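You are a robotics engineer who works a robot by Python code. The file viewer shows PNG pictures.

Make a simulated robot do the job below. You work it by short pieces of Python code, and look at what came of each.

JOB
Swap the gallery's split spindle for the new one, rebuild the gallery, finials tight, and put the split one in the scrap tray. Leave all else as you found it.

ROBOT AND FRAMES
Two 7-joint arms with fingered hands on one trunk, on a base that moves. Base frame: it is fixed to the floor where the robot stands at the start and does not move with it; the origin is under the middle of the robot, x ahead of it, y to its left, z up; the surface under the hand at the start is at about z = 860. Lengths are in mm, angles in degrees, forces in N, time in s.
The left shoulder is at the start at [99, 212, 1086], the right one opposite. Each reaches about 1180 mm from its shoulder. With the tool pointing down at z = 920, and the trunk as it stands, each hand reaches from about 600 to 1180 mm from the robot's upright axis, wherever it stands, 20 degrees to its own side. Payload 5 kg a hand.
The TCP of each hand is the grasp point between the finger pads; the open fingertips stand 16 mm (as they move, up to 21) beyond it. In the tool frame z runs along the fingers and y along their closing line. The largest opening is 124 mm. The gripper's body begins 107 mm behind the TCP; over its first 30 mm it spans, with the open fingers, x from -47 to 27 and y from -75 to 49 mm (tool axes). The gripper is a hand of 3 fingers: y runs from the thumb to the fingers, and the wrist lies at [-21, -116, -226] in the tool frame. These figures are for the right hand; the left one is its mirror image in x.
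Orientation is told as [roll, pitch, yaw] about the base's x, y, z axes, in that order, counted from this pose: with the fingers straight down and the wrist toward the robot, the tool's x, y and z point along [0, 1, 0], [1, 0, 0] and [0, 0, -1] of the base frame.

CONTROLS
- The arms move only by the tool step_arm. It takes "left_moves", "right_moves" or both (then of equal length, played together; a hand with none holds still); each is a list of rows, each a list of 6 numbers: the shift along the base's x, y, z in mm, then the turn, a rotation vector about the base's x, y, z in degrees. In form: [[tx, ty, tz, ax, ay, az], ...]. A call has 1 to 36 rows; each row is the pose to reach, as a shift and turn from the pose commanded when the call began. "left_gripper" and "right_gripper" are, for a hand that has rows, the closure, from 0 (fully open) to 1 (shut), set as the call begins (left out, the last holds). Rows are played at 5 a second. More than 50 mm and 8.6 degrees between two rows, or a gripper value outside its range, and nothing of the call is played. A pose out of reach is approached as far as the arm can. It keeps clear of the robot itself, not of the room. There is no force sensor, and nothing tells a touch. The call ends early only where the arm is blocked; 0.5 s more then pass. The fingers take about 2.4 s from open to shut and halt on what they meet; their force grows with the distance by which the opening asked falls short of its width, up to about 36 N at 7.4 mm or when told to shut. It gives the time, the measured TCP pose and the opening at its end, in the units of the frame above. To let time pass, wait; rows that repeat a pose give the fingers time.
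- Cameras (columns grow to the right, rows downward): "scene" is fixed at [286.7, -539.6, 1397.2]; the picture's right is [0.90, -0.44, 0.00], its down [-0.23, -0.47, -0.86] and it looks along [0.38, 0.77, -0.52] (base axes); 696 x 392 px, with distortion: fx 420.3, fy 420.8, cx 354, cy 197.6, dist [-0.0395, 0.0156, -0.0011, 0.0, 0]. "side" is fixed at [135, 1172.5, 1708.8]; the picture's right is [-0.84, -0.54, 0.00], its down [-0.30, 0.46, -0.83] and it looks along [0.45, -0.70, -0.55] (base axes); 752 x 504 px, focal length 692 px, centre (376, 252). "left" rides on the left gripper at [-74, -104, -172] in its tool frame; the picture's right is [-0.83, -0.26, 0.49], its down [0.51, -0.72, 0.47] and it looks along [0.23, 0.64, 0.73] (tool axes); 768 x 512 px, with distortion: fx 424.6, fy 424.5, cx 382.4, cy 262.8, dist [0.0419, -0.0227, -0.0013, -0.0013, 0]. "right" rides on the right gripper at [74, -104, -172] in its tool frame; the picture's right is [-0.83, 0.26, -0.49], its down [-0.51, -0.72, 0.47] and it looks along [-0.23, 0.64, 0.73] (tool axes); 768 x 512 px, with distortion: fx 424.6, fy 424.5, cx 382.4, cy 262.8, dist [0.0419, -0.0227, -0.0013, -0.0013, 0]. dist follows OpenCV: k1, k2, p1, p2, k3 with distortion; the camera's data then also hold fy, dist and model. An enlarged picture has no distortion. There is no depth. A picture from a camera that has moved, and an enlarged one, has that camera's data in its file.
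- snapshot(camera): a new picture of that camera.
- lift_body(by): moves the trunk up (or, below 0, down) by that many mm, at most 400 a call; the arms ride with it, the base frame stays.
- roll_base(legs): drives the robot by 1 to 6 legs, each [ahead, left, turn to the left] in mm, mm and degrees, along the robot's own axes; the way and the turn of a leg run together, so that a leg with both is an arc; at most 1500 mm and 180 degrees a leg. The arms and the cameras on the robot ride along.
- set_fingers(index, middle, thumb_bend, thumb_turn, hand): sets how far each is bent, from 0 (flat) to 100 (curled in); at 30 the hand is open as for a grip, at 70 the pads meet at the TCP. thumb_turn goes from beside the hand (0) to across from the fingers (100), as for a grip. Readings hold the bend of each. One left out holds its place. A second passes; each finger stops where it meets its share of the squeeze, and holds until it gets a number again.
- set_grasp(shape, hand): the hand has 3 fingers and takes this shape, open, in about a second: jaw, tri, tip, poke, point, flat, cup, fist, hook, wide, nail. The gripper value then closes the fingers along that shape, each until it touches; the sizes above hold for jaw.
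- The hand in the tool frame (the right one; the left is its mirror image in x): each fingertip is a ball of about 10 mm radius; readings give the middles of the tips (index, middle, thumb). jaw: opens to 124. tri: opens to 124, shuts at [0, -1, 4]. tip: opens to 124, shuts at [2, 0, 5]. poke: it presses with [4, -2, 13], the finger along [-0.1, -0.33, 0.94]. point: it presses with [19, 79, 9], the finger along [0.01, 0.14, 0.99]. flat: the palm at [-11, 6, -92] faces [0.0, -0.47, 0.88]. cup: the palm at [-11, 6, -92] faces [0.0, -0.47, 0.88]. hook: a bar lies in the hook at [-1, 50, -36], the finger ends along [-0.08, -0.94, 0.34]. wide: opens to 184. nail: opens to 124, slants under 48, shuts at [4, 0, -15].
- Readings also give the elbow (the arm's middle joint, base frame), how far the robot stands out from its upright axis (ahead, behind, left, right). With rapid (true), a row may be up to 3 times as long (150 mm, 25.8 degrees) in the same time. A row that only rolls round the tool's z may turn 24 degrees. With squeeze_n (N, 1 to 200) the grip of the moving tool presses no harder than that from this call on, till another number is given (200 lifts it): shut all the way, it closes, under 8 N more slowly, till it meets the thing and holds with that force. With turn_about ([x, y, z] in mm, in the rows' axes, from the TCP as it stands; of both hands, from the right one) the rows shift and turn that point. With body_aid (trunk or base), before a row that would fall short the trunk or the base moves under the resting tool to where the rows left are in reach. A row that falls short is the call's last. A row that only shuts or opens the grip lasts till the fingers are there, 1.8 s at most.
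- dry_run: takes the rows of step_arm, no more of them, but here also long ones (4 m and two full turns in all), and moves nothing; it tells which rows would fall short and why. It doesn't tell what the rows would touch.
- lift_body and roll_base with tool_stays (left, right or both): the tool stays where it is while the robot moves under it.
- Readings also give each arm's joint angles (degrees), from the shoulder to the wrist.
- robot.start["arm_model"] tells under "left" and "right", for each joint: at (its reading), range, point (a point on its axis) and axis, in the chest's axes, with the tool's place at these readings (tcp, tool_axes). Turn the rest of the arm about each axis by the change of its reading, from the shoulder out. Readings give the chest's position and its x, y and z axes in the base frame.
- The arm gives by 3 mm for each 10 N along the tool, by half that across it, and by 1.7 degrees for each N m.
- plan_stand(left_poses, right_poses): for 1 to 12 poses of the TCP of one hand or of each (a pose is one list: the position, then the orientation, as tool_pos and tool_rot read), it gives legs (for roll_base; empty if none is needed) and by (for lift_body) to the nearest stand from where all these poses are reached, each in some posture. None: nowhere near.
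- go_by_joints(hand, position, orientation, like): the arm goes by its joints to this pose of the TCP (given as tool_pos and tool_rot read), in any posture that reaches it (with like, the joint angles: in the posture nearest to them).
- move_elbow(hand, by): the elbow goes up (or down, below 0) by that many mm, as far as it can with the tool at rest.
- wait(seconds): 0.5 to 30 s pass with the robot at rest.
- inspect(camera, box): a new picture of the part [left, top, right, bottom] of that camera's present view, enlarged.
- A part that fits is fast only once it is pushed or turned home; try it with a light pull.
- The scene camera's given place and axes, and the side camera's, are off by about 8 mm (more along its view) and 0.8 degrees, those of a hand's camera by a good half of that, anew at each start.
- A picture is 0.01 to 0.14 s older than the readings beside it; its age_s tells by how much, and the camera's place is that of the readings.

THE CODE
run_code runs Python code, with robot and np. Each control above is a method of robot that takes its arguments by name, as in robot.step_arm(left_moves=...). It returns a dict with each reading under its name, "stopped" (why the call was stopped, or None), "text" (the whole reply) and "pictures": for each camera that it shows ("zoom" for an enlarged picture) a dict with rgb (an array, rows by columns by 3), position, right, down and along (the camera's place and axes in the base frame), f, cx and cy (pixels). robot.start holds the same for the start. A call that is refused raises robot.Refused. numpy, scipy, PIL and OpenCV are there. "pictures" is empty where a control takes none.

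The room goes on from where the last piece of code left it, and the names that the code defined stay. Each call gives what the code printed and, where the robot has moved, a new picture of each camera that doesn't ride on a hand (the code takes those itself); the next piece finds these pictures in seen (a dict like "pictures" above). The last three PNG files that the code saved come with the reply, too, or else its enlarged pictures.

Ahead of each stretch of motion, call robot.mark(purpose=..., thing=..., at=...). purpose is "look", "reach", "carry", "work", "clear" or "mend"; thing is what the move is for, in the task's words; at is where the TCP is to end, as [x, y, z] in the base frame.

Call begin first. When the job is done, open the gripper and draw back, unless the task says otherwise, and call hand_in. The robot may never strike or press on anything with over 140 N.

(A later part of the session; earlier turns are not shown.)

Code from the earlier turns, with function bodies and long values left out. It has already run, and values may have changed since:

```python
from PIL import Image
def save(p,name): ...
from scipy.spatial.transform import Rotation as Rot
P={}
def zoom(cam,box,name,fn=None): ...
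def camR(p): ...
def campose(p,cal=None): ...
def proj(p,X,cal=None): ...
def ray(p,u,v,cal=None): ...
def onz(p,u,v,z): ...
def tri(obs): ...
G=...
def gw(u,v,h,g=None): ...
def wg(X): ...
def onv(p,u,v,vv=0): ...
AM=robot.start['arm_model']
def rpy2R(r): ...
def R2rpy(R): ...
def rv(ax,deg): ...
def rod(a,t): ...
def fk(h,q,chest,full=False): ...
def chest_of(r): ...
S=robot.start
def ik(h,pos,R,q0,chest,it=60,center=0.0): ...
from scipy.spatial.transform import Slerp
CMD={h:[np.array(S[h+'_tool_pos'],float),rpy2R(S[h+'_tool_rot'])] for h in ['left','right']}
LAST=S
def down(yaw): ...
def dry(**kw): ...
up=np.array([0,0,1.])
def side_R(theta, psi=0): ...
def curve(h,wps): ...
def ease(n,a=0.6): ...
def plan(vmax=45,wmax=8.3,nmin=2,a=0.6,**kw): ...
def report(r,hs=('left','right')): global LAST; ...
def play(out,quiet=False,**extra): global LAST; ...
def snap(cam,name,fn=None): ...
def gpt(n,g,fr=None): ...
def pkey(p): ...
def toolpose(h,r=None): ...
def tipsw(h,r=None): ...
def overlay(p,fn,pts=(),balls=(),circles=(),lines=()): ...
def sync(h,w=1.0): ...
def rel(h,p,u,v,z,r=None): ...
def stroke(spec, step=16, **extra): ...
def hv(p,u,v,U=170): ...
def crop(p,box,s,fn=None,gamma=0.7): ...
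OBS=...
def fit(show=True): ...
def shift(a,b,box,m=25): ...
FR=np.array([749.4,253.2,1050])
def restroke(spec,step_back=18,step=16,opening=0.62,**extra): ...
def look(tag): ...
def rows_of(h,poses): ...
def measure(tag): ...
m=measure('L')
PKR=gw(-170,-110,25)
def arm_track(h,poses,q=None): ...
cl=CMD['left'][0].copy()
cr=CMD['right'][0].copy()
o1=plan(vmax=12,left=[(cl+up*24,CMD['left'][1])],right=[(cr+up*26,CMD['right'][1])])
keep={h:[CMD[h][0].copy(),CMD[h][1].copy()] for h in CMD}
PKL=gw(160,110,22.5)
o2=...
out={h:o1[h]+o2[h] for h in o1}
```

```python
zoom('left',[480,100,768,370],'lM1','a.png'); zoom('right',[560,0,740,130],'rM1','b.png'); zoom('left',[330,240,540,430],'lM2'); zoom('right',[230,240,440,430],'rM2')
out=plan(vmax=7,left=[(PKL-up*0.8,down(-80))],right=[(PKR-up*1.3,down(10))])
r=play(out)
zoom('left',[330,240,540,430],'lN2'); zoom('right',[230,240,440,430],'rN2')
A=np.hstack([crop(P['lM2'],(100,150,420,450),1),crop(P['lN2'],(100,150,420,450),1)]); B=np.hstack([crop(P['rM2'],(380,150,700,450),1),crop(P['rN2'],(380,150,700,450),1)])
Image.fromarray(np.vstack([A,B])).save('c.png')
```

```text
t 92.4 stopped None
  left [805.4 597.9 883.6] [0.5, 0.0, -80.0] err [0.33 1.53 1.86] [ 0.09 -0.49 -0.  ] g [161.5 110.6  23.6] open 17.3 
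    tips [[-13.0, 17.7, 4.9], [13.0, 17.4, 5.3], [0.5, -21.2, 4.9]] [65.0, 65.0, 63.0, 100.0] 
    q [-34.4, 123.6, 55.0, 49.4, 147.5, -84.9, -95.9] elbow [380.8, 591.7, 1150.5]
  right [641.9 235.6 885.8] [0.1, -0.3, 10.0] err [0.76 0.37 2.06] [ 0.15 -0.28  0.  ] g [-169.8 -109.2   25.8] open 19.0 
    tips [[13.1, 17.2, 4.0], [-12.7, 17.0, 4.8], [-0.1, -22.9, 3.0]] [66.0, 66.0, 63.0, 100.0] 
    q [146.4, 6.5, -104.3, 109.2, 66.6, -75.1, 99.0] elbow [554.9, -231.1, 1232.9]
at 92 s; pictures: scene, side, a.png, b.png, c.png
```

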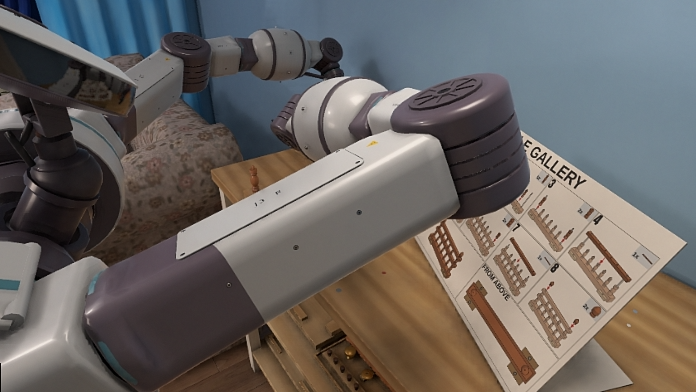

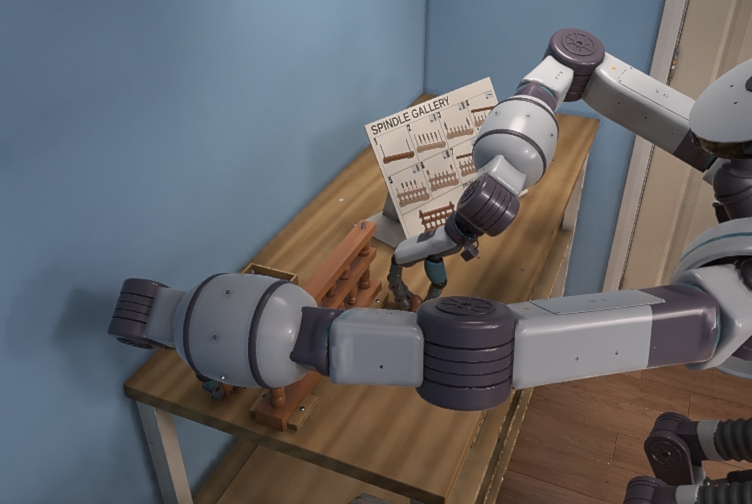

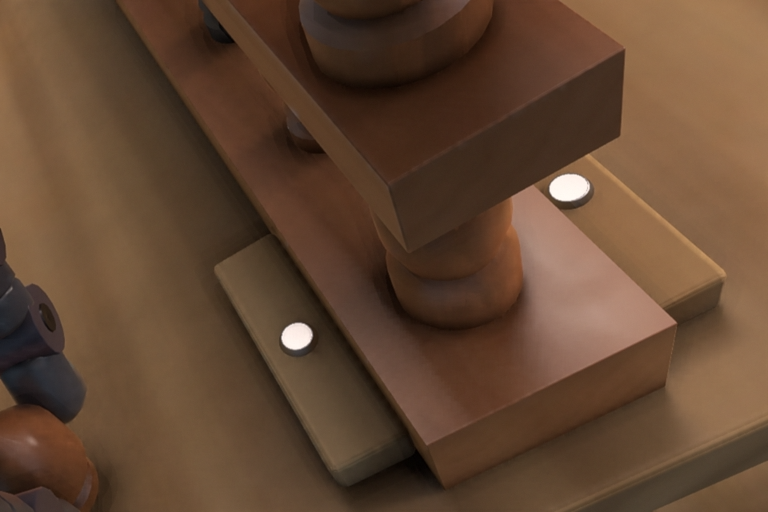

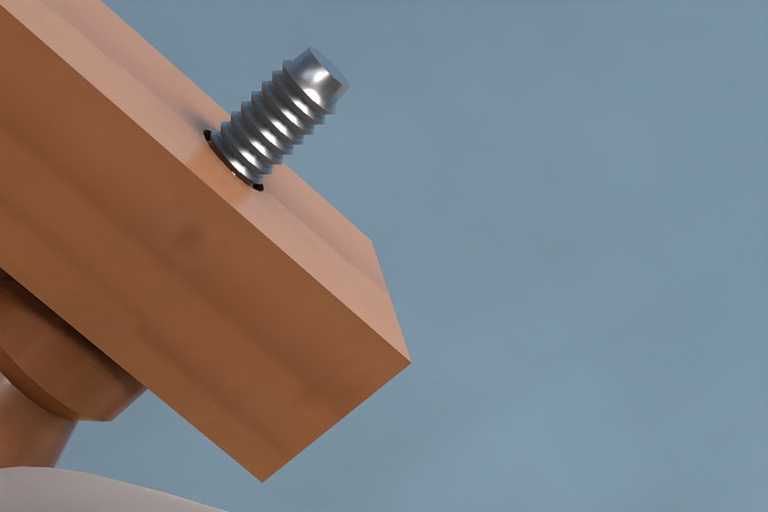

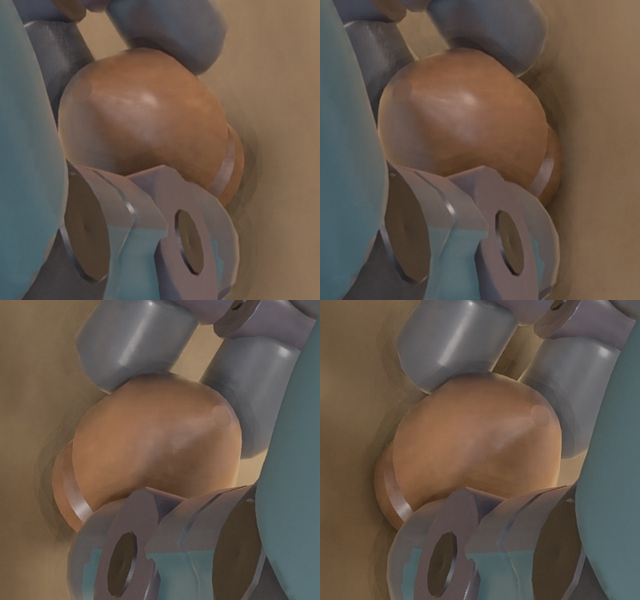

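```python
OBS+=[('lM1','mid L tb',388,185),('lM1','mid L bb',408,253),('lM1','mid L tf',625,49),('lM1','mid L bf',620,135),('lM1','base L tb',427,445),('lM1','base L bb',446,488),('lM1','base L tf',677,323),('lM1','base L bf',666,384),('lM1','scrL',570,187),('lM1','scrLb',297,336),
('rM1','top R tf',411,362),('rM1','top R bf',263,482),('rM1','top R tb',371,238)]
fit(False)
print('rod top',hv(P['rM1'],328,69,-G['rod']),hv(P['rM1'],234,160,-G['rod']))
YAW=G['yaw']
PARK={'left':onz(P['lN2'],182,245,G['z']+40.4),'right':onz(P['rN2'],600,266,G['z']+40.4)}; print(PARK)
CMD['left'][0]+=np.array([0,1.0,0.5]); CMD['right'][0]+=np.array([0.7,0.3,0.5])
TH,PSI=30,-10
RS=side_R(TH,PSI)
def chain(parts):
    keep={h:[CMD[h][0].copy(),CMD[h][1].copy()] for h in CMD}; out={}
    for kw in parts:
        o=kw if 'fixed' in kw else plan(**kw)
        for h in ('left','right'):
            if h in o: out.setdefault(h,[]).extend(o[h]); CMD[h]=[np.array(o[h][-1][0]),o[h][-1][1]]
    CMD.update(keep); return out
def hold(*hs): 
    d={h:[(CMD[h][0].copy(),CMD[h][1].copy())] for h in hs}; d['fixed']=1; return d
UR=-25
out=chain([hold('left','right'),dict(a=0.5,left=[(gw(161,110,100),down(-80)),(gw(172,95,205),down(-80)),(gw(190,10,232),side_R(80,0)),(gw(180,-90,190),side_R(55,-5)),(gw(100,-125,135),side_R(33,PSI))],
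 right=[(gw(-170,-110,95),down(10)),(gw(-125,-85,190),down(YAW)),(gw(-50,-20,222),down(YAW)),(gw(UR,0,200),down(YAW)),(gw(UR,0,150),down(YAW))])])
print(len(out['left']))
for h in out:
    for i,(q,e,pts) in enumerate(arm_track(h,out[h])):
        if i%2==0 or i==len(out[h])-1: print(h,i,wg(out[h][i][0]).round(0),q.round(0),round(e,1),wg(pts[3]).round(0),wg(pts[5]).round(0))
dry(**out)
```

```text
x=722.28(0.4) y=420.83(0.4) z=860.17(0.9) yaw=9.28(0.1) Lb=199.46(0.3) Wb=24.82(0.1) Hb=28.79(0.3) Lr=194.44(0.3) Wr=15.82(0.1) m0=89.79(0.3) m1=106.96(0.3) t0=147.66(0.4) t1=165.34(0.4) rod=169.40(0.3) fin=205.54(0.4) su=154.72(0.3) sv=35.12(0.1) sz=14.89(0.3) s1x=649.11(0.5) s1y=346.10(0.5) s2x=888.95(0.8) s2y=150.42(0.8) ru=-2.06(0.6) rv=-255.52(0.6) rh=19.91(0.4) rp=39.93(0.2) rs=0.01(0.1) tu=0.03(0.1) tv=-0.02(0.1) ty=0.00(0.1) mu=-0.00(0.1) mv=-0.01(0.1) my=0.01(0.1)
{'scene': array([-3.08, -8.29, 10.82,  0.25,  0.38, -0.57]), 'side': array([ 5.03,  1.07,  1.6 , -0.22,  0.12,  0.38]), 'left': array([-1.85,  3.86,  2.97, -0.  , -0.07,  0.19]), 'right': array([-4.22,  1.3 ,  3.61,  0.14,  0.22,  0.39])}
{'T big': array([569.57, 173.1 ]), 'T s3': array([864.35, 342.49]), 'F foot': array([919.74,  41.71, 864.99]), 'F newtip': array([470.36, 377.7 , 948.97])}
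rms 0.8154521257274806 extra [ 0.7   1.47  0.07  1.86 -0.18 -0.95 -0.58 -1.3 ]
('l1', 'base L bf', 268, 505) [2.84 2.07]
('r1', 'base R tf', 318, 436) [-0.89  2.89]
('l1', 'fin L', 62, 56) [-2.9  -0.68]
('rE1', 'top R tf', 346, 341) [ 2.83 -0.02]
rod top [-169.13    0.09  176.97] [-169.11    0.1   165.77]
{'left': array([802.68, 596.8 , 900.57]), 'right': array([639.46, 237.51, 900.57])}
19
left 0 [161. 110.  22.] [-35. 124.  55.  49. 148. -85. -96.] 0.0 [ 223. -308.  291.] [277. 130. 248.]
left 2 [161. 110.  61.] [-32. 124.  55.  48. 147. -88. -94.] 0.0 [ 221. -309.  306.] [277. 130. 286.]
left 4 [161. 110. 115.] [-28. 126.  55.  46. 147. -92. -92.] 0.0 [ 215. -309.  326.] [277. 130. 341.]
left 6 [169. 101. 188.] [-24. 127.  55.  42. 146. -98. -90.] 0.0 [ 206. -311.  354.] [285. 121. 413.]
left 8 [182.  54. 225.] [-13. 118.  55.  57. 141. -94. -87.] 0.0 [ 263. -379.  363.] [298.  53. 451.]
left 10 [193. -20. 228.] [ -1. 102.  55.  79. 132. -88. -84.] 0.1 [ 333. -479.  308.] [310. -60. 450.]
left 12 [187. -75. 202.] [  6.  87.  58.  96. 123. -83. -85.] 0.0 [ 363. -552.  211.] [ 309. -159.  409.]
left 14 [ 167. -101.  177.] [  7.  77.  59. 107. 118. -77. -90.] 0.0 [ 363. -595.  137.] [ 297. -219.  361.]
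left 16 [ 132. -117.  154.] [  7.  69.  59. 116. 115. -71. -94.] 0.0 [ 353. -627.   82.] [ 271. -258.  314.]
left 18 [ 100. -125.  135.] [  7.  64.  56. 122. 113. -65. -98.] 0.0 [ 342. -647.   47.] [ 245. -280.  276.]
right 0 [-170. -109.   24.] [ 146.    6. -104.  109.   67.  -75.   99.] 0.0 [-616. -271.  370.] [-193. -225.  250.]
right 2 [-170. -110.   51.] [ 148.    7. -103.  109.   69.  -76.   97.] 0.0 [-619. -277.  384.] [-193. -225.  277.]
right 4 [-170. -110.   88.] [ 150.    7. -100.  108.   73.  -77.   95.] 0.0 [-623. -285.  403.] [-193. -225.  313.]
right 6 [-162. -106.  133.] [153.   7. -98. 105.  77. -78.  92.] 0.0 [-617. -293.  423.] [-184. -221.  358.]
right 8 [-136.  -92.  179.] [155.   4. -95.  99.  80. -80.  88.] 0.0 [-590. -296.  440.] [-157. -207.  404.]
right 10 [-103.  -68.  205.] [155.  -0. -94.  91.  82. -81.  84.] 0.0 [-554. -294.  444.] [-125. -184.  430.]
right 12 [-64. -32. 220.] [155.  -6. -94.  80.  83. -80.  79.] 0.0 [-505. -291.  438.] [ -85. -148.  446.]
right 14 [-30.  -4. 210.] [153. -12. -94.  71.  82. -79.  76.] 0.0 [-461. -287.  421.] [ -51. -119.  435.]
right 16 [-25.  -0. 180.] [152. -12. -96.  71.  81. -78.  77.] 0.0 [-457. -281.  407.] [ -46. -116.  405.]
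right 18 [-25.  -0. 150.] [150. -12. -98.  73.  79. -76.  79.] 0.0 [-459. -275.  395.] [ -46. -116.  375.]
every row is in reach
left fingertips at the last pose, as now bent (base frame): [[580.0, 483.0, 982.0], [594.0, 482.0, 1004.0], [587.0, 520.0, 993.0]]
right fingertips at the last pose, as now bent (base frame): [[740.0, 412.0, 1007.0], [744.0, 386.0, 1006.0], [704.0, 392.0, 1007.0]]
at 92 s; pictures: scene, side
```

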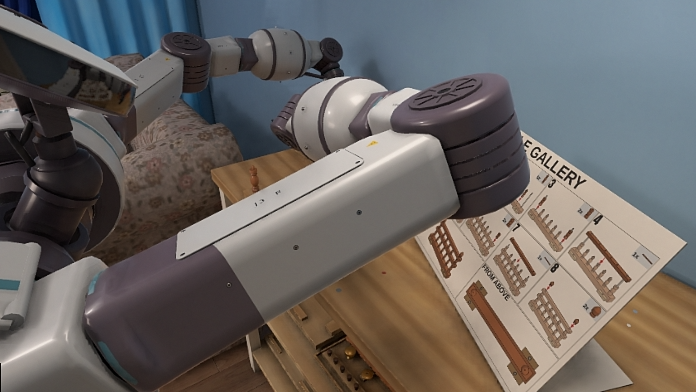

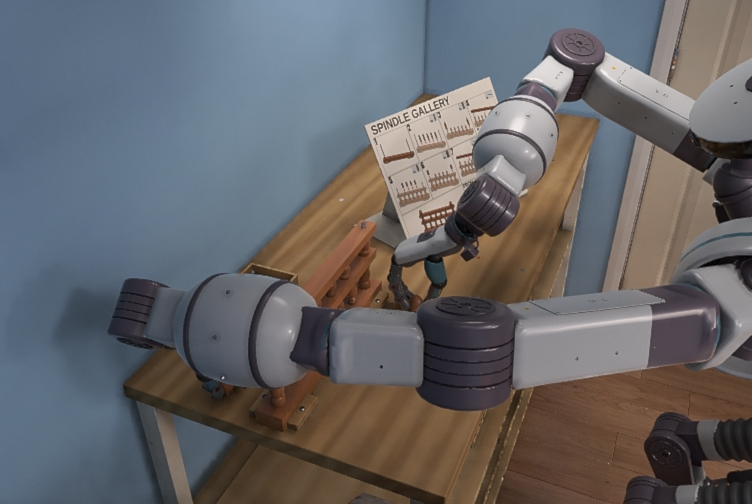

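```python
out=chain([hold('left','right'),dict(a=0.6,vmax=42,left=[(gw(161,110,100),down(-80)),(gw(172,95,205),down(-80)),(gw(190,10,232),side_R(80,0)),(gw(180,-90,190),side_R(55,-5)),(gw(100,-125,135),side_R(33,PSI))],
 right=[(gw(-170,-110,95),down(10)),(gw(-125,-85,190),down(YAW)),(gw(-50,-20,222),down(YAW)),(gw(UR,0,205),down(YAW)),(gw(UR,0,160),down(YAW)),(gw(UR,0,103),down(YAW))])])
robot.mark(purpose='reach',thing='the mid rail (right hand) and the split spindle (left hand)',at=[float(x) for x in gw(UR,0,103)])
r=play(out,left_gripper=0.5,right_gripper=0.5)
r=robot.set_grasp(shape='tip',hand='left'); report(r,['left'])
snap('left','lO','a.png'); snap('right','rO','b.png')
```

```text
STOPPED time_s: 98.6
left_tool_pos: [582.3, 508.7, 1000.1]
left_tool_rot: [55.6, 0.5, -90.1]
left_opening: 59.1
left_shape: tri
left_bend: [50.0, 50.0, 51.0, 100.0]
left_fingertips: [[-12.1, 40.5, 5.1], [13.1, 39.8, 5.4], [0.4, -41.8, 4.0]]
left_joint angles: [6.3, 65.2, 57.3, 120.6, 113.1, -65.7, -97.3]
left_elbow: [29.5, 658.9, 920.3]
right_tool_pos: [723.4, 395.6, 971.4]
right_tool_rot: [0.0, -0.2, 9.3]
right_opening: 60.4
right_shape: tri
right_bend: [50.0, 50.0, 51.0, 100.0]
right_fingertips: [[14.1, 40.9, 5.0], [-11.7, 41.0, 5.2], [-0.3, -41.6, 3.6]]
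right_joint angles: [141.7, -11.3, -93.0, 75.1, 69.4, -80.3, 80.1]
right_elbow: [546.9, -82.6, 1200.6]
left joints allow a turn about the tool's z of: [130.0, -110.0]
right joints allow a turn about the tool's z of: [40.0, -120.0]
trunk travel left (down, up): [-266.0, 297.0]
robot x, y, heading: [1.6, 1.7, 0.0]
stands out: [811.0, 298.0, 765.0, 289.0]
chest position: [83.9, 0.2, 1092.8]
chest axes: [[0.8048, 0.0, -0.5935], [0.0, 1.0, 0.0], [0.5935, 0.0, 0.8048]]
stopped in row 21 (left hand): the arm was blocked; the commanded pose is now the measured one
t 98.6 stopped stopped in row 21 (left hand): the arm was blocked; the commanded pose is now the measured one
  left [ 582.3  508.7 1000.1] [55.6, 0.5, -90.1] err [-0.49  9.33  4.93] [0.51 1.4  0.63] g [ 109.3 -124.   139.9] open 59.1 
    tips [[-12.1, 40.5, 5.1], [13.1, 39.8, 5.4], [0.4, -41.8, 4.0]] [50.0, 50.0, 51.0, 100.0] 
    q [6.3, 65.2, 57.3, 120.6, 113.1, -65.7, -97.3] elbow [29.5, 658.9, 920.3]
  right [723.4 395.6 971.4] [0.0, -0.2, 9.3] err [-2.91 -0.56  8.23] [ 0.03 -0.2   0.02] g [-25.1  -3.  111.2] open 60.4 
    tips [[14.1, 40.9, 5.0], [-11.7, 41.0, 5.2], [-0.3, -41.6, 3.6]] [50.0, 50.0, 51.0, 100.0] 
    q [141.7, -11.3, -93.0, 75.1, 69.4, -80.3, 80.1] elbow [546.9, -82.6, 1200.6]
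t 99.5 stopped None
  left [582.6 508.8 999.7] [55.4, 0.3, -90.0] err [-0.19  9.43  4.53] [0.31 1.6  0.73] g [ 109.3 -123.7  139.5] open 111.9 
    tips [[-4.2, 65.7, 5.7], [12.4, -2.8, -53.6], [0.2, -71.9, 2.4]] [32.0, 91.0, 35.0, 98.0] 
    q [6.3, 65.2, 57.3, 120.6, 113.2, -65.8, -97.3] elbow [29.5, 658.9, 920.3]
at 100 s; pictures: scene, side, a.png, b.png
```

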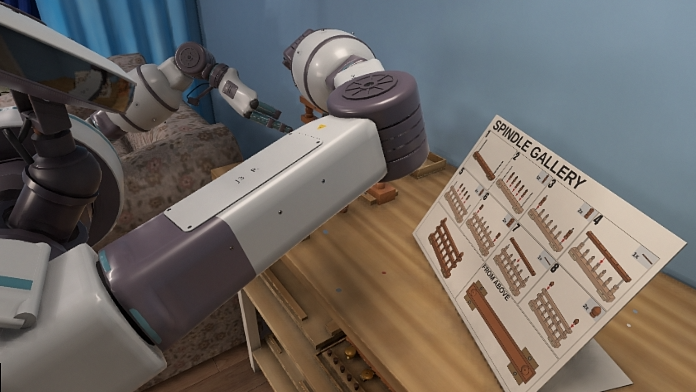

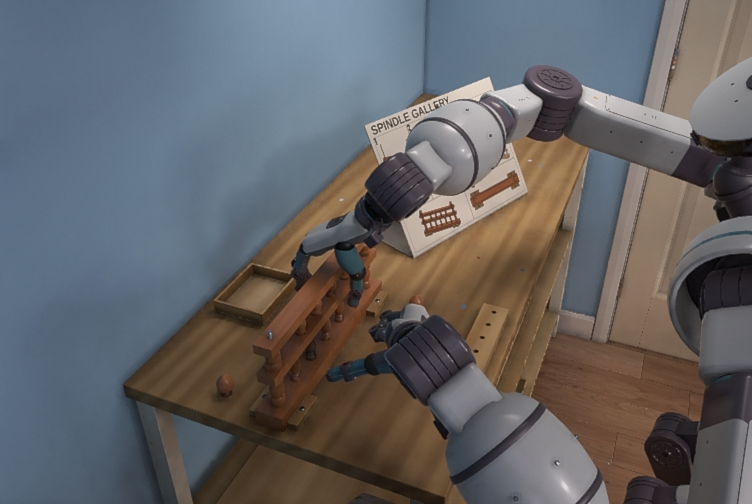

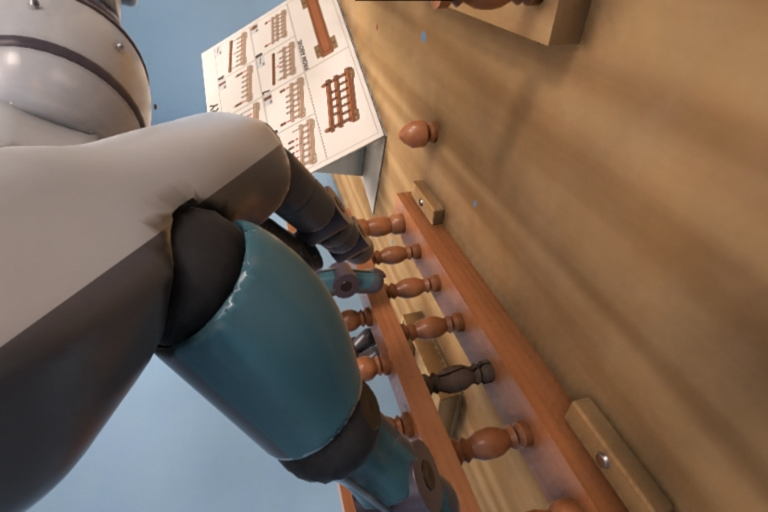

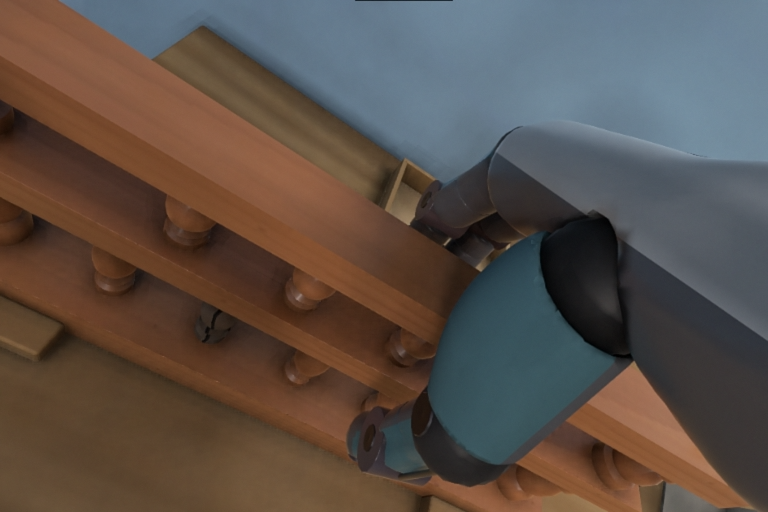

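```python
for h in ('left','right'): CMD[h]=list(toolpose(h))
print(len(out['left']))
snap('scene','sO'); snap('side','dO')
zoom('scene',[60,30,260,230],'sO1','a.png')
zoom('side',[380,280,752,504],'dO1','b.png')
p,R,pts,axs=fk('left',LAST['left_joint angles'],chest_of(LAST),True); print(pts)
cam=p+R@np.array([-74,-104,-172.]); a=pts[4]; b=pts[5]; t=(cam-a)@(b-a)/((b-a)@(b-a)); print('cam',cam,wg(cam),'t',t,'dist to forearm axis',np.linalg.norm(cam-a-t*(b-a)))
print('elbow px',proj(P['sO'],pts[3]),proj(P['dO'],pts[3]))
for q in [(200,125),(170,135),(140,150),(130,170)]:
    o,w=ray(P['sO'],*q); print(q,[ (o+w*(y-o[1])/w[1]).round(0) for y in (700,800,900,1000,1100)])
for q in [(500,385),(450,390),(400,415),(600,480)]:
    print('left0',q,[onz(P['left0'],*q,z).round(0) for z in (800,700,600,500)])
```

```text
21
[[  99.09  128.5  1080.62]
 [  99.09  212.3  1080.62]
 [  68.91  342.65 1028.56]
 [  28.91  659.34  921.1 ]
 [ 156.49  671.43  990.45]
 [ 408.67  623.89 1146.43]
 [ 444.87  590.86 1121.36]]
cam [ 398.73  612.72 1037.47] [ 241.54 -288.38  177.3 ] t 0.7896365607167741 dist to forearm axis 90.02726854911997
elbow px [[ 56.11 163.27]] [[714.08 664.82]]
(200, 125) [array([398., 700., 950.]), array([406., 800., 913.]), array([415., 900., 876.]), array([ 424., 1000.,  840.]), array([ 433., 1100.,  803.])]
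(170, 135) [array([312., 700., 934.]), array([314., 800., 896.]), array([315., 900., 858.]), array([ 317., 1000.,  820.]), array([ 319., 1100.,  782.])]
(140, 150) [array([226., 700., 903.]), array([220., 800., 863.]), array([215., 900., 823.]), array([ 210., 1000.,  782.]), array([ 205., 1100.,  742.])]
(130, 170) [array([187., 700., 849.]), array([178., 800., 804.]), array([170., 900., 759.]), array([ 161., 1000.,  714.]), array([ 153., 1100.,  669.])]
left0 (500, 385) [array([507., 651., 800.]), array([543., 666., 700.]), array([579., 681., 600.]), array([615., 696., 500.])]
left0 (450, 390) [array([527., 705., 800.]), array([567., 732., 700.]), array([607., 758., 600.]), array([648., 785., 500.])]
left0 (400, 415) [array([527., 773., 800.]), array([568., 814., 700.]), array([608., 856., 600.]), array([649., 897., 500.])]
left0 (600, 480) [array([394., 609., 800.]), array([406., 615., 700.]), array([417., 620., 600.]), array([429., 626., 500.])]
at 102 s; pictures: a.png, b.png
```

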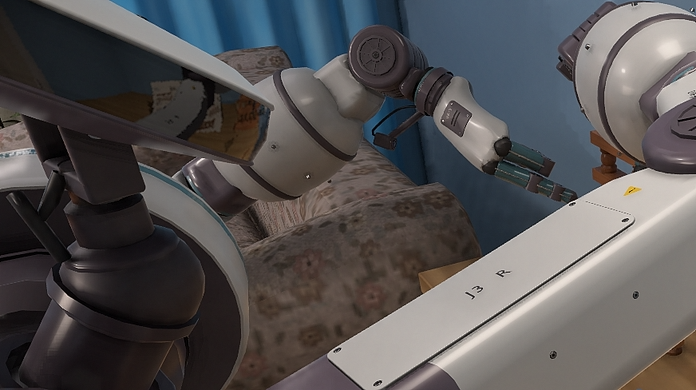

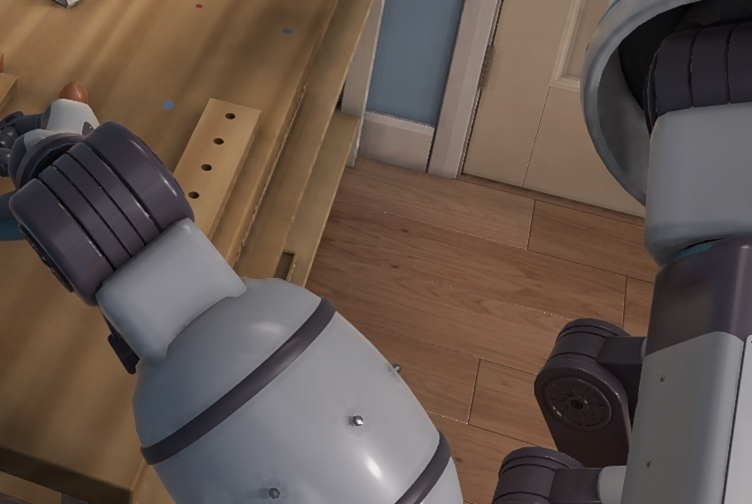

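```python
crop(P['lD'],(0,0,768,512),1,'a.png',0.6)
crop(P['left0'],(300,320,700,512),2,'b.png',0.6)
p=zoom('scene',[90,90,270,300],'sO2'); crop(p,(0,0,696,390),1,'c.png',0.6)
print({k:v for k,v in P['lD'].items() if k!='rgb'})
```

```text
{'position': array([ 801.5,  513.4, 1221.6]), 'right': array([ 0.87,  0.04, -0.49]), 'down': array([-0.23, -0.85, -0.47]), 'along': array([-0.44,  0.52, -0.73]), 'f': 424.6, 'cx': 382.4, 'cy': 262.8, 'fy': 424.5, 'dist': array([ 0.04, -0.02, -0.  , -0.  ,  0.  ]), 'model': 'radial', 'age_s': 0.11, 'cam': 'left'}
at 104 s; pictures: a.png, b.png, c.png
```

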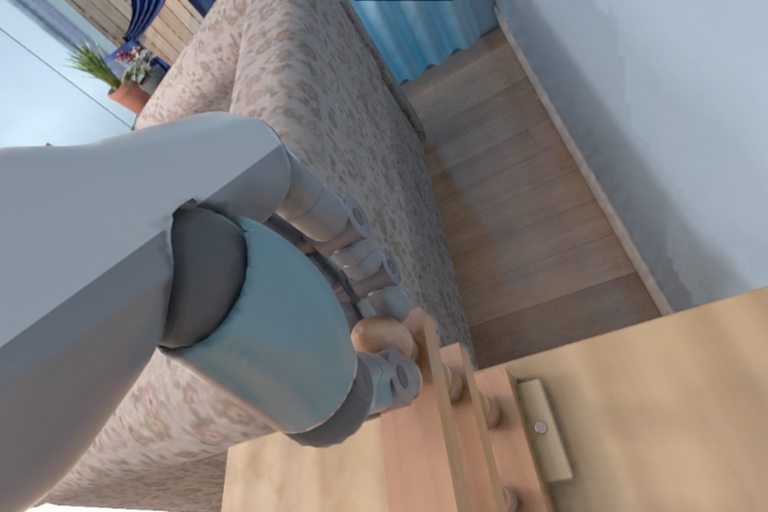

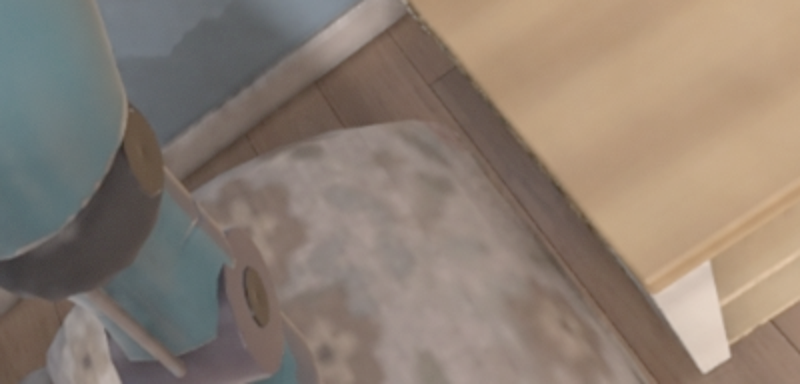

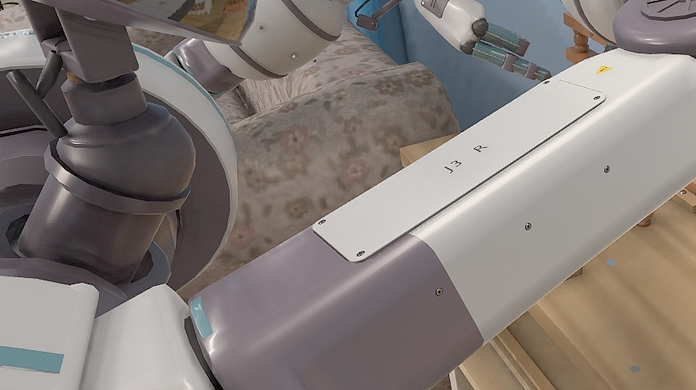

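```python
def uh(p,u,v):
    o,w=ray(P[p],u,v); a=wg(o); b=wg(o+w)-a; return a,b
for p,qs in [('scene0',[(140,147),(160,137),(180,130),(200,125)]),('lD',[(50,500),(100,485),(180,460),(270,433)]),('left0',[(530,390),(570,440),(600,478),(620,508)])]:
    for q in qs:
        a,b=uh(p,*q); print(p,q,a.round(0),'dh/du',round(b[2]/b[0],3),'du/dh',round(b[0]/b[2],3),'at h=-30',(a+b*(-30-a[2])/b[2]).round(0),'at u=350',(a+b*(350-a[0])/b[0]).round(0))
print('floor line',[wg(onz(P['lD'],*q,0)).round(0) for q in [(425,150),(450,260),(475,365)]])
print('elbow',wg(LAST['left_elbow']),'start elbow',wg(S['left_elbow']))
```

```text
scene0 (140, 147) [-865. -579.  539.] dh/du -0.399 du/dh -2.508 at h=-30 [ 561. -420.  -30.] at u=350 [ 350. -444.   54.]
scene0 (160, 137) [-865. -579.  539.] dh/du -0.385 du/dh -2.596 at h=-30 [ 611. -345.  -30.] at u=350 [ 350. -386.   71.]
scene0 (180, 130) [-865. -579.  539.] dh/du -0.378 du/dh -2.642 at h=-30 [ 637. -269.  -30.] at u=350 [ 350. -329.   79.]
scene0 (200, 125) [-865. -579.  539.] dh/du -0.376 du/dh -2.656 at h=-30 [ 645. -195.  -30.] at u=350 [ 350. -270.   81.]
lD (50, 500) [ 77.  89. 358.] dh/du -2.682 du/dh -0.373 at h=-30 [ 222. -684.  -30.] at u=350 [  350. -1367.  -373.]
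lD (100, 485) [ 77.  89. 358.] dh/du -2.676 du/dh -0.374 at h=-30 [ 223. -570.  -30.] at u=350 [  350. -1148.  -371.]
lD (180, 460) [ 77.  89. 358.] dh/du -2.655 du/dh -0.377 at h=-30 [ 224. -413.  -30.] at u=350 [ 350. -847. -365.]
lD (270, 433) [ 77.  89. 358.] dh/du -2.661 du/dh -0.376 at h=-30 [ 223. -267.  -30.] at u=350 [ 350. -576. -367.]
left0 (530, 390) [ 220. -352.  402.] dh/du -23.93 du/dh -0.042 at h=-30 [ 238. -208.  -30.] at u=350 [  350.   682. -2706.]
left0 (570, 440) [ 220. -352.  402.] dh/du -25.937 du/dh -0.039 at h=-30 [ 237. -262.  -30.] at u=350 [  350.   349. -2967.]
left0 (600, 478) [ 220. -352.  402.] dh/du -26.991 du/dh -0.037 at h=-30 [ 236. -296.  -30.] at u=350 [  350.    97. -3103.]
left0 (620, 508) [ 220. -352.  402.] dh/du -24.23 du/dh -0.041 at h=-30 [ 238. -320.  -30.] at u=350 [  350.  -119. -2745.]
floor line [array([1548., -219., -860.]), array([ 950., -228., -860.]), array([ 555., -231., -860.])]
elbow [ 346.65 -645.33   60.13] start elbow [ 351.64 -596.49   94.23]
at 104 s; pictures: none, as the robot has not moved
```

```python
def chest_at(x,z,pitch):
    a=np.radians(pitch); return (np.array([x,0,z]),np.array([[np.cos(a),0,-np.sin(a)],[0,1,0],[np.sin(a),0,np.cos(a)]]))
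def segd(X,a,b):
    t=np.clip((X-a)@(b-a)/((b-a)@(b-a)),0,1); return np.linalg.norm(X-a-t*(b-a)),t
def camclear(h,q,ch):
    p,R,pts,axs=fk(h,q,ch,True); cam=p+R@np.array([-74 if h=='left' else 74,-104,-172.]); return segd(cam,pts[4],pts[5])
def sofa(pts):
    m=1e9
    for a,b,r in [(pts[2],pts[3],60),(pts[3],pts[4],70),(pts[4],pts[5],70)]:
        for t in np.linspace(0,1,8):
            g=wg(a+t*(b-a)); dv=max(0,g[1]+230); m=min(m,np.hypot(np.hypot(g[0]-352,g[2]+48),dv)-115-r)
    return m
def selfmotion(h,pos,R,q0,ch,n=14,step=6):
    res=[]; lo,hi=np.array(AM[h]['range']).T
    q0,e=ik(h,pos,R,q0,ch)
    for sgn in(1,-1):
        q=q0.copy(); prev=None
        for k in range(n):
            p,Rt,pts,axs=fk(h,q,ch,True); J=np.vstack([np.cross(axs,p-pts).T/300,axs.T]); v=np.linalg.svd(J)[2][-1]
            if prev is None: v=v*sgn
            elif v@prev<0: v=-v
            prev=v; res.append((q.copy(),pts))
            qn=q+v*step*2
            if (qn<lo).any() or (qn>hi).any(): break
            q,e=ik(h,pos,R,qn,ch)
            if e>1: break
    return sorted(res,key=lambda t:t[1][3][2])
q0=LAST['left_joint angles']; print('now sofa clearance',sofa(fk('left',q0,chest_of(LAST),True)[2]))
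for nm,ch in [('now',chest_of(LAST)),('up200',chest_at(55,1290,28))]:
  for pn,pos,R in [('here',CMD['left'][0],CMD['left'][1]),('grasp',gw(56,0,60),RS),('hole2',gw(-82,-255.5,51),side_R(30,-25)),('new',gw(-2,-255.5,51),side_R(30,-35))]:
    q,e=ik('left',pos,R,q0,ch); print(nm,pn,'err',round(e,1))
    for q,pts in selfmotion('left',pos,R,q0,ch)[::3]:
        print('    ',q.round(0),'elb',wg(pts[3]).round(0),'sofa',round(sofa(pts)),'cam',np.round(camclear('left',q,ch),2))
```

```text
now sofa clearance -75.95890848617383
now here err 0.0
     [  59.   35.   44.  121.   88. -112.  -89.] elb [ 159. -434. -118.] sofa -29 cam [23.46  0.64]
     [ 39.  50.  44. 121. 100. -89. -90.] elb [ 268. -548.  -63.] sofa -104 cam [56.76  0.69]
     [ 15.  63.  52. 121. 110. -70. -95.] elb [ 335. -629.   30.] sofa -105 cam [84.17  0.76]
     [ -3.  67.  63. 121. 116. -62. -99.] elb [ 356. -659.   90.] sofa -47 cam [94.68  0.81]
     [ -30.   71.   81.  121.  125.  -52. -106.] elb [ 370. -685.  164.] sofa 28 cam [103.49   0.88]
     [ -56.   70.  100.  121.  135.  -45. -114.] elb [ 372. -699.  233.] sofa 96 cam [108.16   0.93]
now grasp err 0.0
     [  64.   22.   36.  112.   71. -106. -106.] elb [  53. -395. -155.] sofa 39 cam [54.29  0.68]
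     [  55.   33.   30.  112.   81.  -91. -102.] elb [ 145. -452. -139.] sofa -10 cam [64.   0.7]
     [  42.   53.   22.  112.   94.  -69. -101.] elb [ 268. -524.  -55.] sofa -100 cam [88.85  0.78]
     [  28.   71.   21.  112.  110.  -48. -107.] elb [ 343. -564.   72.] sofa -64 cam [105.81   0.9 ]
     [  13.   79.   27.  112.  120.  -39. -113.] elb [ 362. -572.  141.] sofa 4 cam [109.35   0.96]
     [ -12.   84.   48.  112.  129.  -34. -119.] elb [ 367. -573.  188.] sofa 50 cam [109.99   1.  ]
     [ -38.   85.   72.  112.  134.  -32. -122.] elb [ 368. -572.  209.] sofa 66 cam [109.99   1.  ]
     [ -64.   86.   97.  112.  137.  -30. -125.] elb [ 368. -571.  225.] sofa 76 cam [109.99   1.  ]
now hole2 err 5.8
     [   0.   55.   47.  144.  111.  -57. -104.] elb [ 316. -713.    1.] sofa -125 cam [100.02   0.85]
now new err 0.0
     [  40.   27.   49.  133.  111. -111. -101.] elb [ 123. -564. -193.] sofa -3 cam [43.53  0.66]
     [  19.   42.   48.  133.  118.  -88. -111.] elb [ 242. -671. -110.] sofa -79 cam [76.16  0.74]
     [   4.   51.   52.  133.  124.  -76. -119.] elb [ 299. -717.  -29.] sofa -129 cam [93.16  0.81]
     [ -21.   60.   64.  133.  134.  -62. -131.] elb [ 346. -748.   91.] sofa -46 cam [106.53   0.91]
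     [ -46.   64.   80.  133.  146.  -53. -143.] elb [ 362. -752.  192.] sofa 50 cam [109.99   0.99]
up200 here err 0.0
     [  41.   17.   48.  116.   73. -111. -114.] elb [  39. -525.  -13.] sofa 74 cam [63.14  0.7 ]
     [  25.   32.   40.  116.   87.  -88. -110.] elb [ 168. -626.   26.] sofa 11 cam [75.76  0.73]
     [   8.   49.   36.  116.  100.  -65. -112.] elb [ 281. -690.  131.] sofa 8 cam [96.91  0.83]
     [  -6.   59.   38.  116.  109.  -52. -116.] elb [ 332. -706.  217.] sofa 80 cam [106.04   0.9 ]
     [ -28.   70.   48.  116.  125.  -38. -126.] elb [ 367. -702.  323.] sofa 162 cam [109.99   1.  ]
     [ -53.   75.   65.  116.  139.  -31. -137.] elb [ 377. -688.  390.] sofa 164 cam [110.   1.]
up200 grasp err 0.1
     [  44.   13.   38.  101.   66.  -95. -128.] elb [   5. -501.  -14.] sofa 81 cam [88.29  0.78]
     [  53.    4.   48.  101.   55. -107. -135.] elb [ -76. -448.   -1.] sofa 98 cam [89.4   0.79]
     [  33.   30.   24.  101.   82.  -75. -122.] elb [ 139. -565.   20.] sofa 23 cam [96.11  0.82]
     [  25.   49.   11.  101.   98.  -54. -122.] elb [ 257. -594.  112.] sofa 1 cam [106.83   0.91]
     [  23.   61.    2.  101.  110.  -41. -126.] elb [ 310. -591.  189.] sofa 48 cam [109.91   0.99]
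     [  27.   75.  -13.  101.  132.  -29. -139.] elb [ 347. -570.  286.] sofa 96 cam [110.   1.]
     [  41.   82.  -34.  101.  151.  -24. -153.] elb [ 355. -550.  339.] sofa 102 cam [110.01   1.  ]
     [  62.   84.  -58.  101.  162.  -22. -163.] elb [ 355. -539.  366.] sofa 105 cam [110.02   1.  ]
up200 hole2 err 0.0
     [  25.   -5.   44.  133.   76. -113. -128.] elb [-116. -676.  -59.] sofa 154 cam [80.02  0.75]
     [  11.   13.   33.  133.   85.  -90. -124.] elb [  40. -758.  -30.] sofa 104 cam [88.25  0.78]
     [  -1.   33.   25.  133.   93.  -65. -124.] elb [ 195. -790.   61.] sofa 6 cam [102.83   0.87]
     [  -9.   47.   22.  133.  100.  -49. -126.] elb [ 279. -778.  147.] sofa 23 cam [108.96   0.95]
     [ -22.   65.   23.  133.  116.  -29. -136.] elb [ 352. -727.  274.] sofa 102 cam [110.   1.]
     [ -38.   75.   32.  133.  136.  -19. -154.] elb [ 373. -681.  350.] sofa 134 cam [110.01   1.  ]
up200 new err 0.0
     [  22.   11.   45.  122.   92. -113. -131.] elb [  21. -677.  -44.] sofa 68 cam [83.24  0.76]
     [   7.   29.   36.  122.  103.  -89. -134.] elb [ 162. -754.   27.] sofa 10 cam [96.85  0.83]
     [  -3.   41.   32.  122.  111.  -74. -139.] elb [ 246. -774.  104.] sofa 1 cam [105.59   0.9 ]
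     [ -19.   58.   31.  122.  126.  -55. -150.] elb [ 333. -759.  236.] sofa 73 cam [110.01   1.  ]
     [ -39.   70.   40.  122.  143.  -44. -164.] elb [ 369. -717.  340.] sofa 92 cam [110.02   1.  ]
at 104 s; pictures: none, as the robot has not moved
```

```python
robot.mark(purpose='mend',thing='left elbow off the sofa arm',at=[float(x) for x in CMD['left'][0]])
r=robot.lift_body(by=160,tool_stays='both'); report(r); print(r['chest position'],r['chest axes'],r['trunk travel left (down, up)'])
pts=fk('left',LAST['left_joint angles'],chest_of(LAST),True)[2]; print(wg(pts[3]),sofa(pts))
```

```text
t 107.6 stopped None
  left [583.1 508.7 999.2] [55.4, 0.3, -90.0] err [ 0.5 -0.1 -0.5] [0. 0. 0.] g [ 109.2 -123.2  139. ] open 116.5 
    tips [[-1.5, 71.5, 2.6], [12.8, -4.9, -56.9], [-1.6, -71.1, 2.1]] [30.0, 93.0, 35.0, 97.0] 
    q [0.0, 57.8, 40.5, 117.7, 106.5, -58.9, -109.3] elbow [-11.3, 630.0, 1012.0]
  right [725.2 395.9 970.4] [0.0, -0.2, 9.3] err [ 1.2  0.4 -0.4] [-0.1  -0.02 -0.  ] g [-25.1  -1.1 110.2] open 60.4 
    tips [[14.1, 40.9, 5.0], [-11.7, 41.0, 5.2], [-0.3, -41.6, 3.6]] [50.0, 50.0, 51.0, 100.0] 
    q [125.3, -12.9, -103.7, 72.7, 63.8, -70.5, 84.8] elbow [530.5, -71.7, 1283.7]
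[54.8, -0.4, 1241.3] [[0.8845, 0.0, -0.4666], [0.0, 1.0, 0.0], [0.4666, 0.0, 0.8845]] [-426.0, 137.0]
[ 323.65 -692.2   151.05] 16.05997716988304
at 108 s; pictures: scene, side
```

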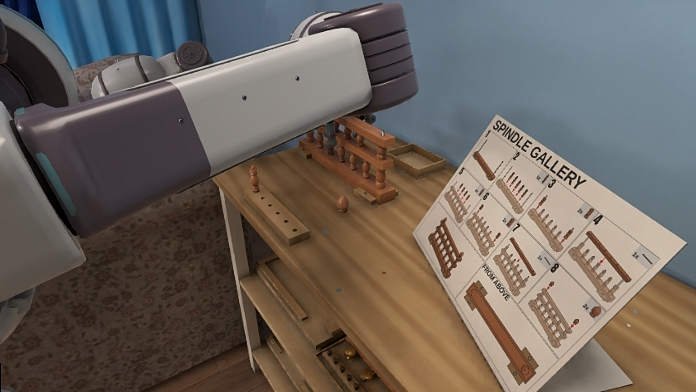

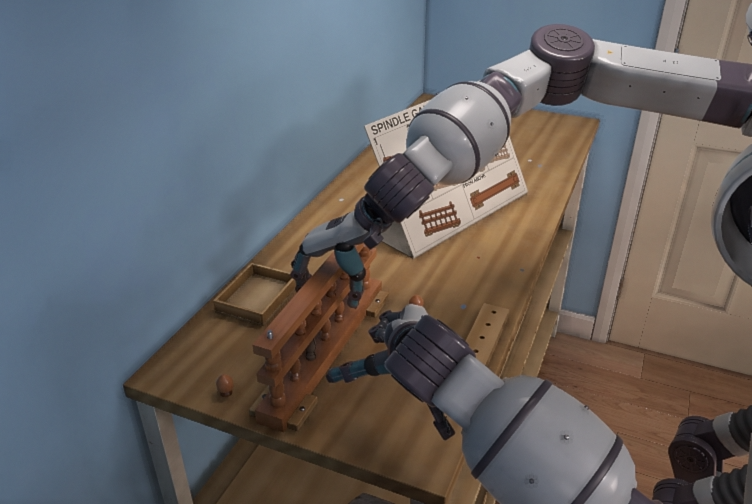

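```python
for h in ('left','right'): sync(h,0.5)
ch=chest_of(LAST)
def lin(a,b,n=6):
    sl=Slerp([0,1],Rot.from_matrix([a[1],b[1]])); return [(a[0]+(b[0]-a[0])*t,sl(t).as_matrix()) for t in np.linspace(0,1,n+1)[1:]]
keyp=[(CMD['left'][0],CMD['left'][1]),(gw(56,0,60),RS),(gw(70,-90,110),RS),(gw(-82,-255.5,100),side_R(30,-20)),(gw(-82,-255.5,51),side_R(30,-20)),(gw(-2,-255.5,51),side_R(30,-20)),(gw(56,0,60),RS)]
for q,pts in selfmotion('left',*CMD['left'],LAST['left_joint angles'],ch):
    hh=wg(pts[3])[2]
    if hh<140: continue
    s=''
    for a,b in zip(keyp,keyp[1:]):
        tr=arm_track('left',lin(a,b),q); q=tr[-1][0]; s+=f" | h{wg(tr[-1][2][3])[2]:.0f} s{min(sofa(t[2]) for t in tr):.0f} e{max(t[1] for t in tr):.0f} J1 {q[0]:.0f} J4 {q[3]:.0f} J6 {q[5]:.0f} J7 {q[6]:.0f}"
    print(round(hh),s)
zoom('left',[400,330,540,424],'lP1','a.png'); zoom('scene',[295,115,411,180],'sP1','b.png'); zoom('side',[300,290,450,390],'dP1','c.png')
```

```text
151  | h141 s9 e0 J1 24 J4 104 J6 -45 J7 -120 | h155 s14 e0 J1 3 J4 117 J6 -48 J7 -115 | h133 s2 e0 J1 -11 J4 142 J6 -47 J7 -108 | h119 s-8 e0 J1 -11 J4 139 J6 -45 J7 -114 | h118 s-7 e0 J1 -15 J4 132 J6 -54 J7 -126 | h155 s-7 e0 J1 23 J4 104 J6 -43 J7 -120
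151  | h141 s9 e0 J1 24 J4 104 J6 -45 J7 -120 | h155 s14 e0 J1 3 J4 117 J6 -48 J7 -115 | h133 s2 e0 J1 -11 J4 142 J6 -47 J7 -108 | h119 s-8 e0 J1 -11 J4 139 J6 -45 J7 -114 | h118 s-7 e0 J1 -15 J4 132 J6 -54 J7 -126 | h155 s-7 e0 J1 23 J4 104 J6 -43 J7 -120
192  | h205 s58 e0 J1 22 J4 104 J6 -36 J7 -125 | h215 s68 e0 J1 -7 J4 117 J6 -40 J7 -119 | h199 s61 e0 J1 -20 J4 142 J6 -37 J7 -110 | h187 s49 e0 J1 -20 J4 139 J6 -34 J7 -117 | h167 s33 e0 J1 -22 J4 132 J6 -47 J7 -129 | h222 s35 e0 J1 22 J4 104 J6 -34 J7 -127
228  | h273 s93 e0 J1 25 J4 104 J6 -28 J7 -136 | h271 s103 e0 J1 -19 J4 117 J6 -33 J7 -126 | h266 s111 e0 J1 -33 J4 142 J6 -28 J7 -115 | h260 s93 e0 J1 -31 J4 139 J6 -24 J7 -122 | h219 s65 e0 J1 -30 J4 132 J6 -40 J7 -134 | h288 s68 e0 J1 28 J4 104 J6 -27 J7 -139
261  | h357 s104 e0 J1 -66 J4 104 J6 -22 J7 -160 | h365 s108 e0 J1 -65 J4 117 J6 -24 J7 -146 | h365 s142 e0 J1 -66 J4 142 J6 -15 J7 -133 | h347 s136 e0 J1 -59 J4 139 J6 -12 J7 -145 | h326 s105 e0 J1 -53 J4 132 J6 -27 J7 -153 | h357 s100 e0 J1 -66 J4 104 J6 -22 J7 -160
289  | h357 s104 e0 J1 -66 J4 104 J6 -22 J7 -160 | h365 s108 e0 J1 -65 J4 117 J6 -24 J7 -146 | h365 s142 e0 J1 -66 J4 142 J6 -15 J7 -133 | h347 s136 e0 J1 -59 J4 139 J6 -12 J7 -145 | h326 s105 e0 J1 -53 J4 132 J6 -27 J7 -153 | h357 s100 e0 J1 -66 J4 104 J6 -22 J7 -160
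314  | h357 s104 e0 J1 -66 J4 104 J6 -22 J7 -160 | h365 s108 e0 J1 -65 J4 117 J6 -24 J7 -146 | h365 s142 e0 J1 -66 J4 142 J6 -15 J7 -133 | h347 s136 e0 J1 -59 J4 139 J6 -12 J7 -145 | h326 s105 e0 J1 -53 J4 132 J6 -27 J7 -153 | h357 s100 e0 J1 -66 J4 104 J6 -22 J7 -160
335  | h357 s104 e0 J1 -66 J4 104 J6 -22 J7 -160 | h365 s108 e0 J1 -65 J4 117 J6 -24 J7 -146 | h365 s142 e0 J1 -66 J4 142 J6 -15 J7 -133 | h347 s136 e0 J1 -59 J4 139 J6 -12 J7 -145 | h326 s105 e0 J1 -53 J4 132 J6 -27 J7 -153 | h357 s100 e0 J1 -66 J4 104 J6 -22 J7 -160
355  | h357 s104 e0 J1 -66 J4 104 J6 -22 J7 -160 | h365 s108 e0 J1 -65 J4 117 J6 -24 J7 -146 | h365 s142 e0 J1 -66 J4 142 J6 -15 J7 -133 | h347 s136 e0 J1 -59 J4 139 J6 -12 J7 -145 | h326 s105 e0 J1 -53 J4 132 J6 -27 J7 -153 | h357 s100 e0 J1 -66 J4 104 J6 -22 J7 -160
373  | h357 s104 e0 J1 -66 J4 104 J6 -22 J7 -160 | h365 s108 e0 J1 -65 J4 117 J6 -24 J7 -146 | h365 s142 e0 J1 -66 J4 142 J6 -15 J7 -133 | h347 s136 e0 J1 -59 J4 139 J6 -12 J7 -145 | h326 s105 e0 J1 -53 J4 132 J6 -27 J7 -153 | h357 s100 e0 J1 -66 J4 104 J6 -22 J7 -160
at 110 s; pictures: a.png, b.png, c.png
```

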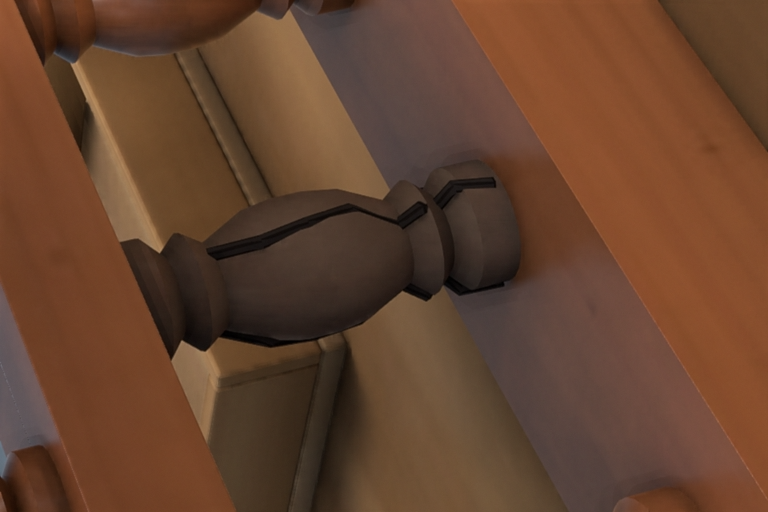

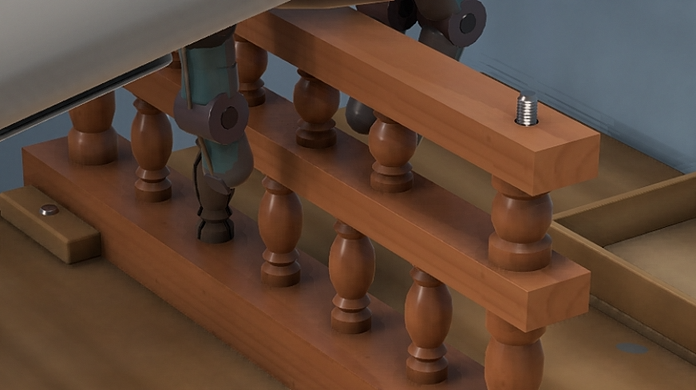

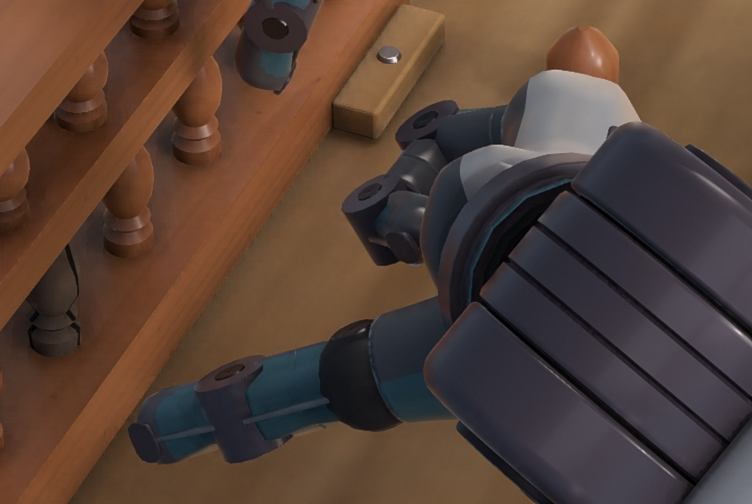

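```python
r=robot.move_elbow(hand='left',by=65); report(r,['left'])
robot.mark(purpose='reach',thing='the mid rail',at=[float(x) for x in gw(UR,0,103)])
o=plan(vmax=6,right=[(gw(UR,0,103),down(YAW))]); r=play(o,right_gripper=0.6)
r=play({'right':[(gw(UR,0,103),down(YAW))]},right_gripper=1.0,squeeze_n=32)
zoom('scene',[295,115,411,180],'sQ1','a.png'); snap('left','lQ','b.png'); zoom('side',[260,230,410,330],'dQ1','c.png')
```

```text
t 113.7 stopped None
  left [583.4 507.1 999.7] [55.6, 0.4, -90.0] err [ 0.55 -1.65  0.25] [ 0.1 -0.2 -0. ] g [ 107.5 -123.2  139.5] open 116.5 
    tips [[-1.5, 71.5, 2.6], [12.8, -4.9, -56.9], [-1.6, -71.1, 2.1]] [30.0, 93.0, 35.0, 97.0] 
    q [-12.9, 64.5, 45.3, 117.7, 114.1, -49.7, -113.6] elbow [-27.6, 654.3, 1075.5]
t 114.7 stopped None
  right [725.9 397.1 965.6] [0.1, -0.2, 9.3] err [-0.41  0.94  2.43] [ 0.13 -0.18  0.02] g [-24.   -0.3 105.4] open 49.2 
    tips [[12.2, 34.2, 5.3], [-11.7, 34.0, 5.0], [0.4, -33.6, 3.4]] [54.0, 55.0, 55.0, 100.0] 
    q [121.9, -12.6, -101.1, 72.1, 60.2, -72.3, 83.4] elbow [528.0, -72.7, 1262.3]
t 116.7 stopped None
  right [726.5 394.8 964.9] [0.0, -0.2, 9.3] err [ 0.19 -1.36  1.73] [ 0.03 -0.2   0.02] g [-26.4  -0.  104.7] open 25.5 
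    tips [[11.6, 22.1, 4.9], [-11.6, 22.2, 5.9], [-0.9, -23.3, 3.6]] [62.0, 62.0, 61.0, 100.0] 
    q [121.9, -12.5, -101.1, 72.3, 60.2, -72.4, 83.5] elbow [532.1, -73.1, 1264.1]
at 118 s; pictures: scene, side, a.png, b.png, c.png
```

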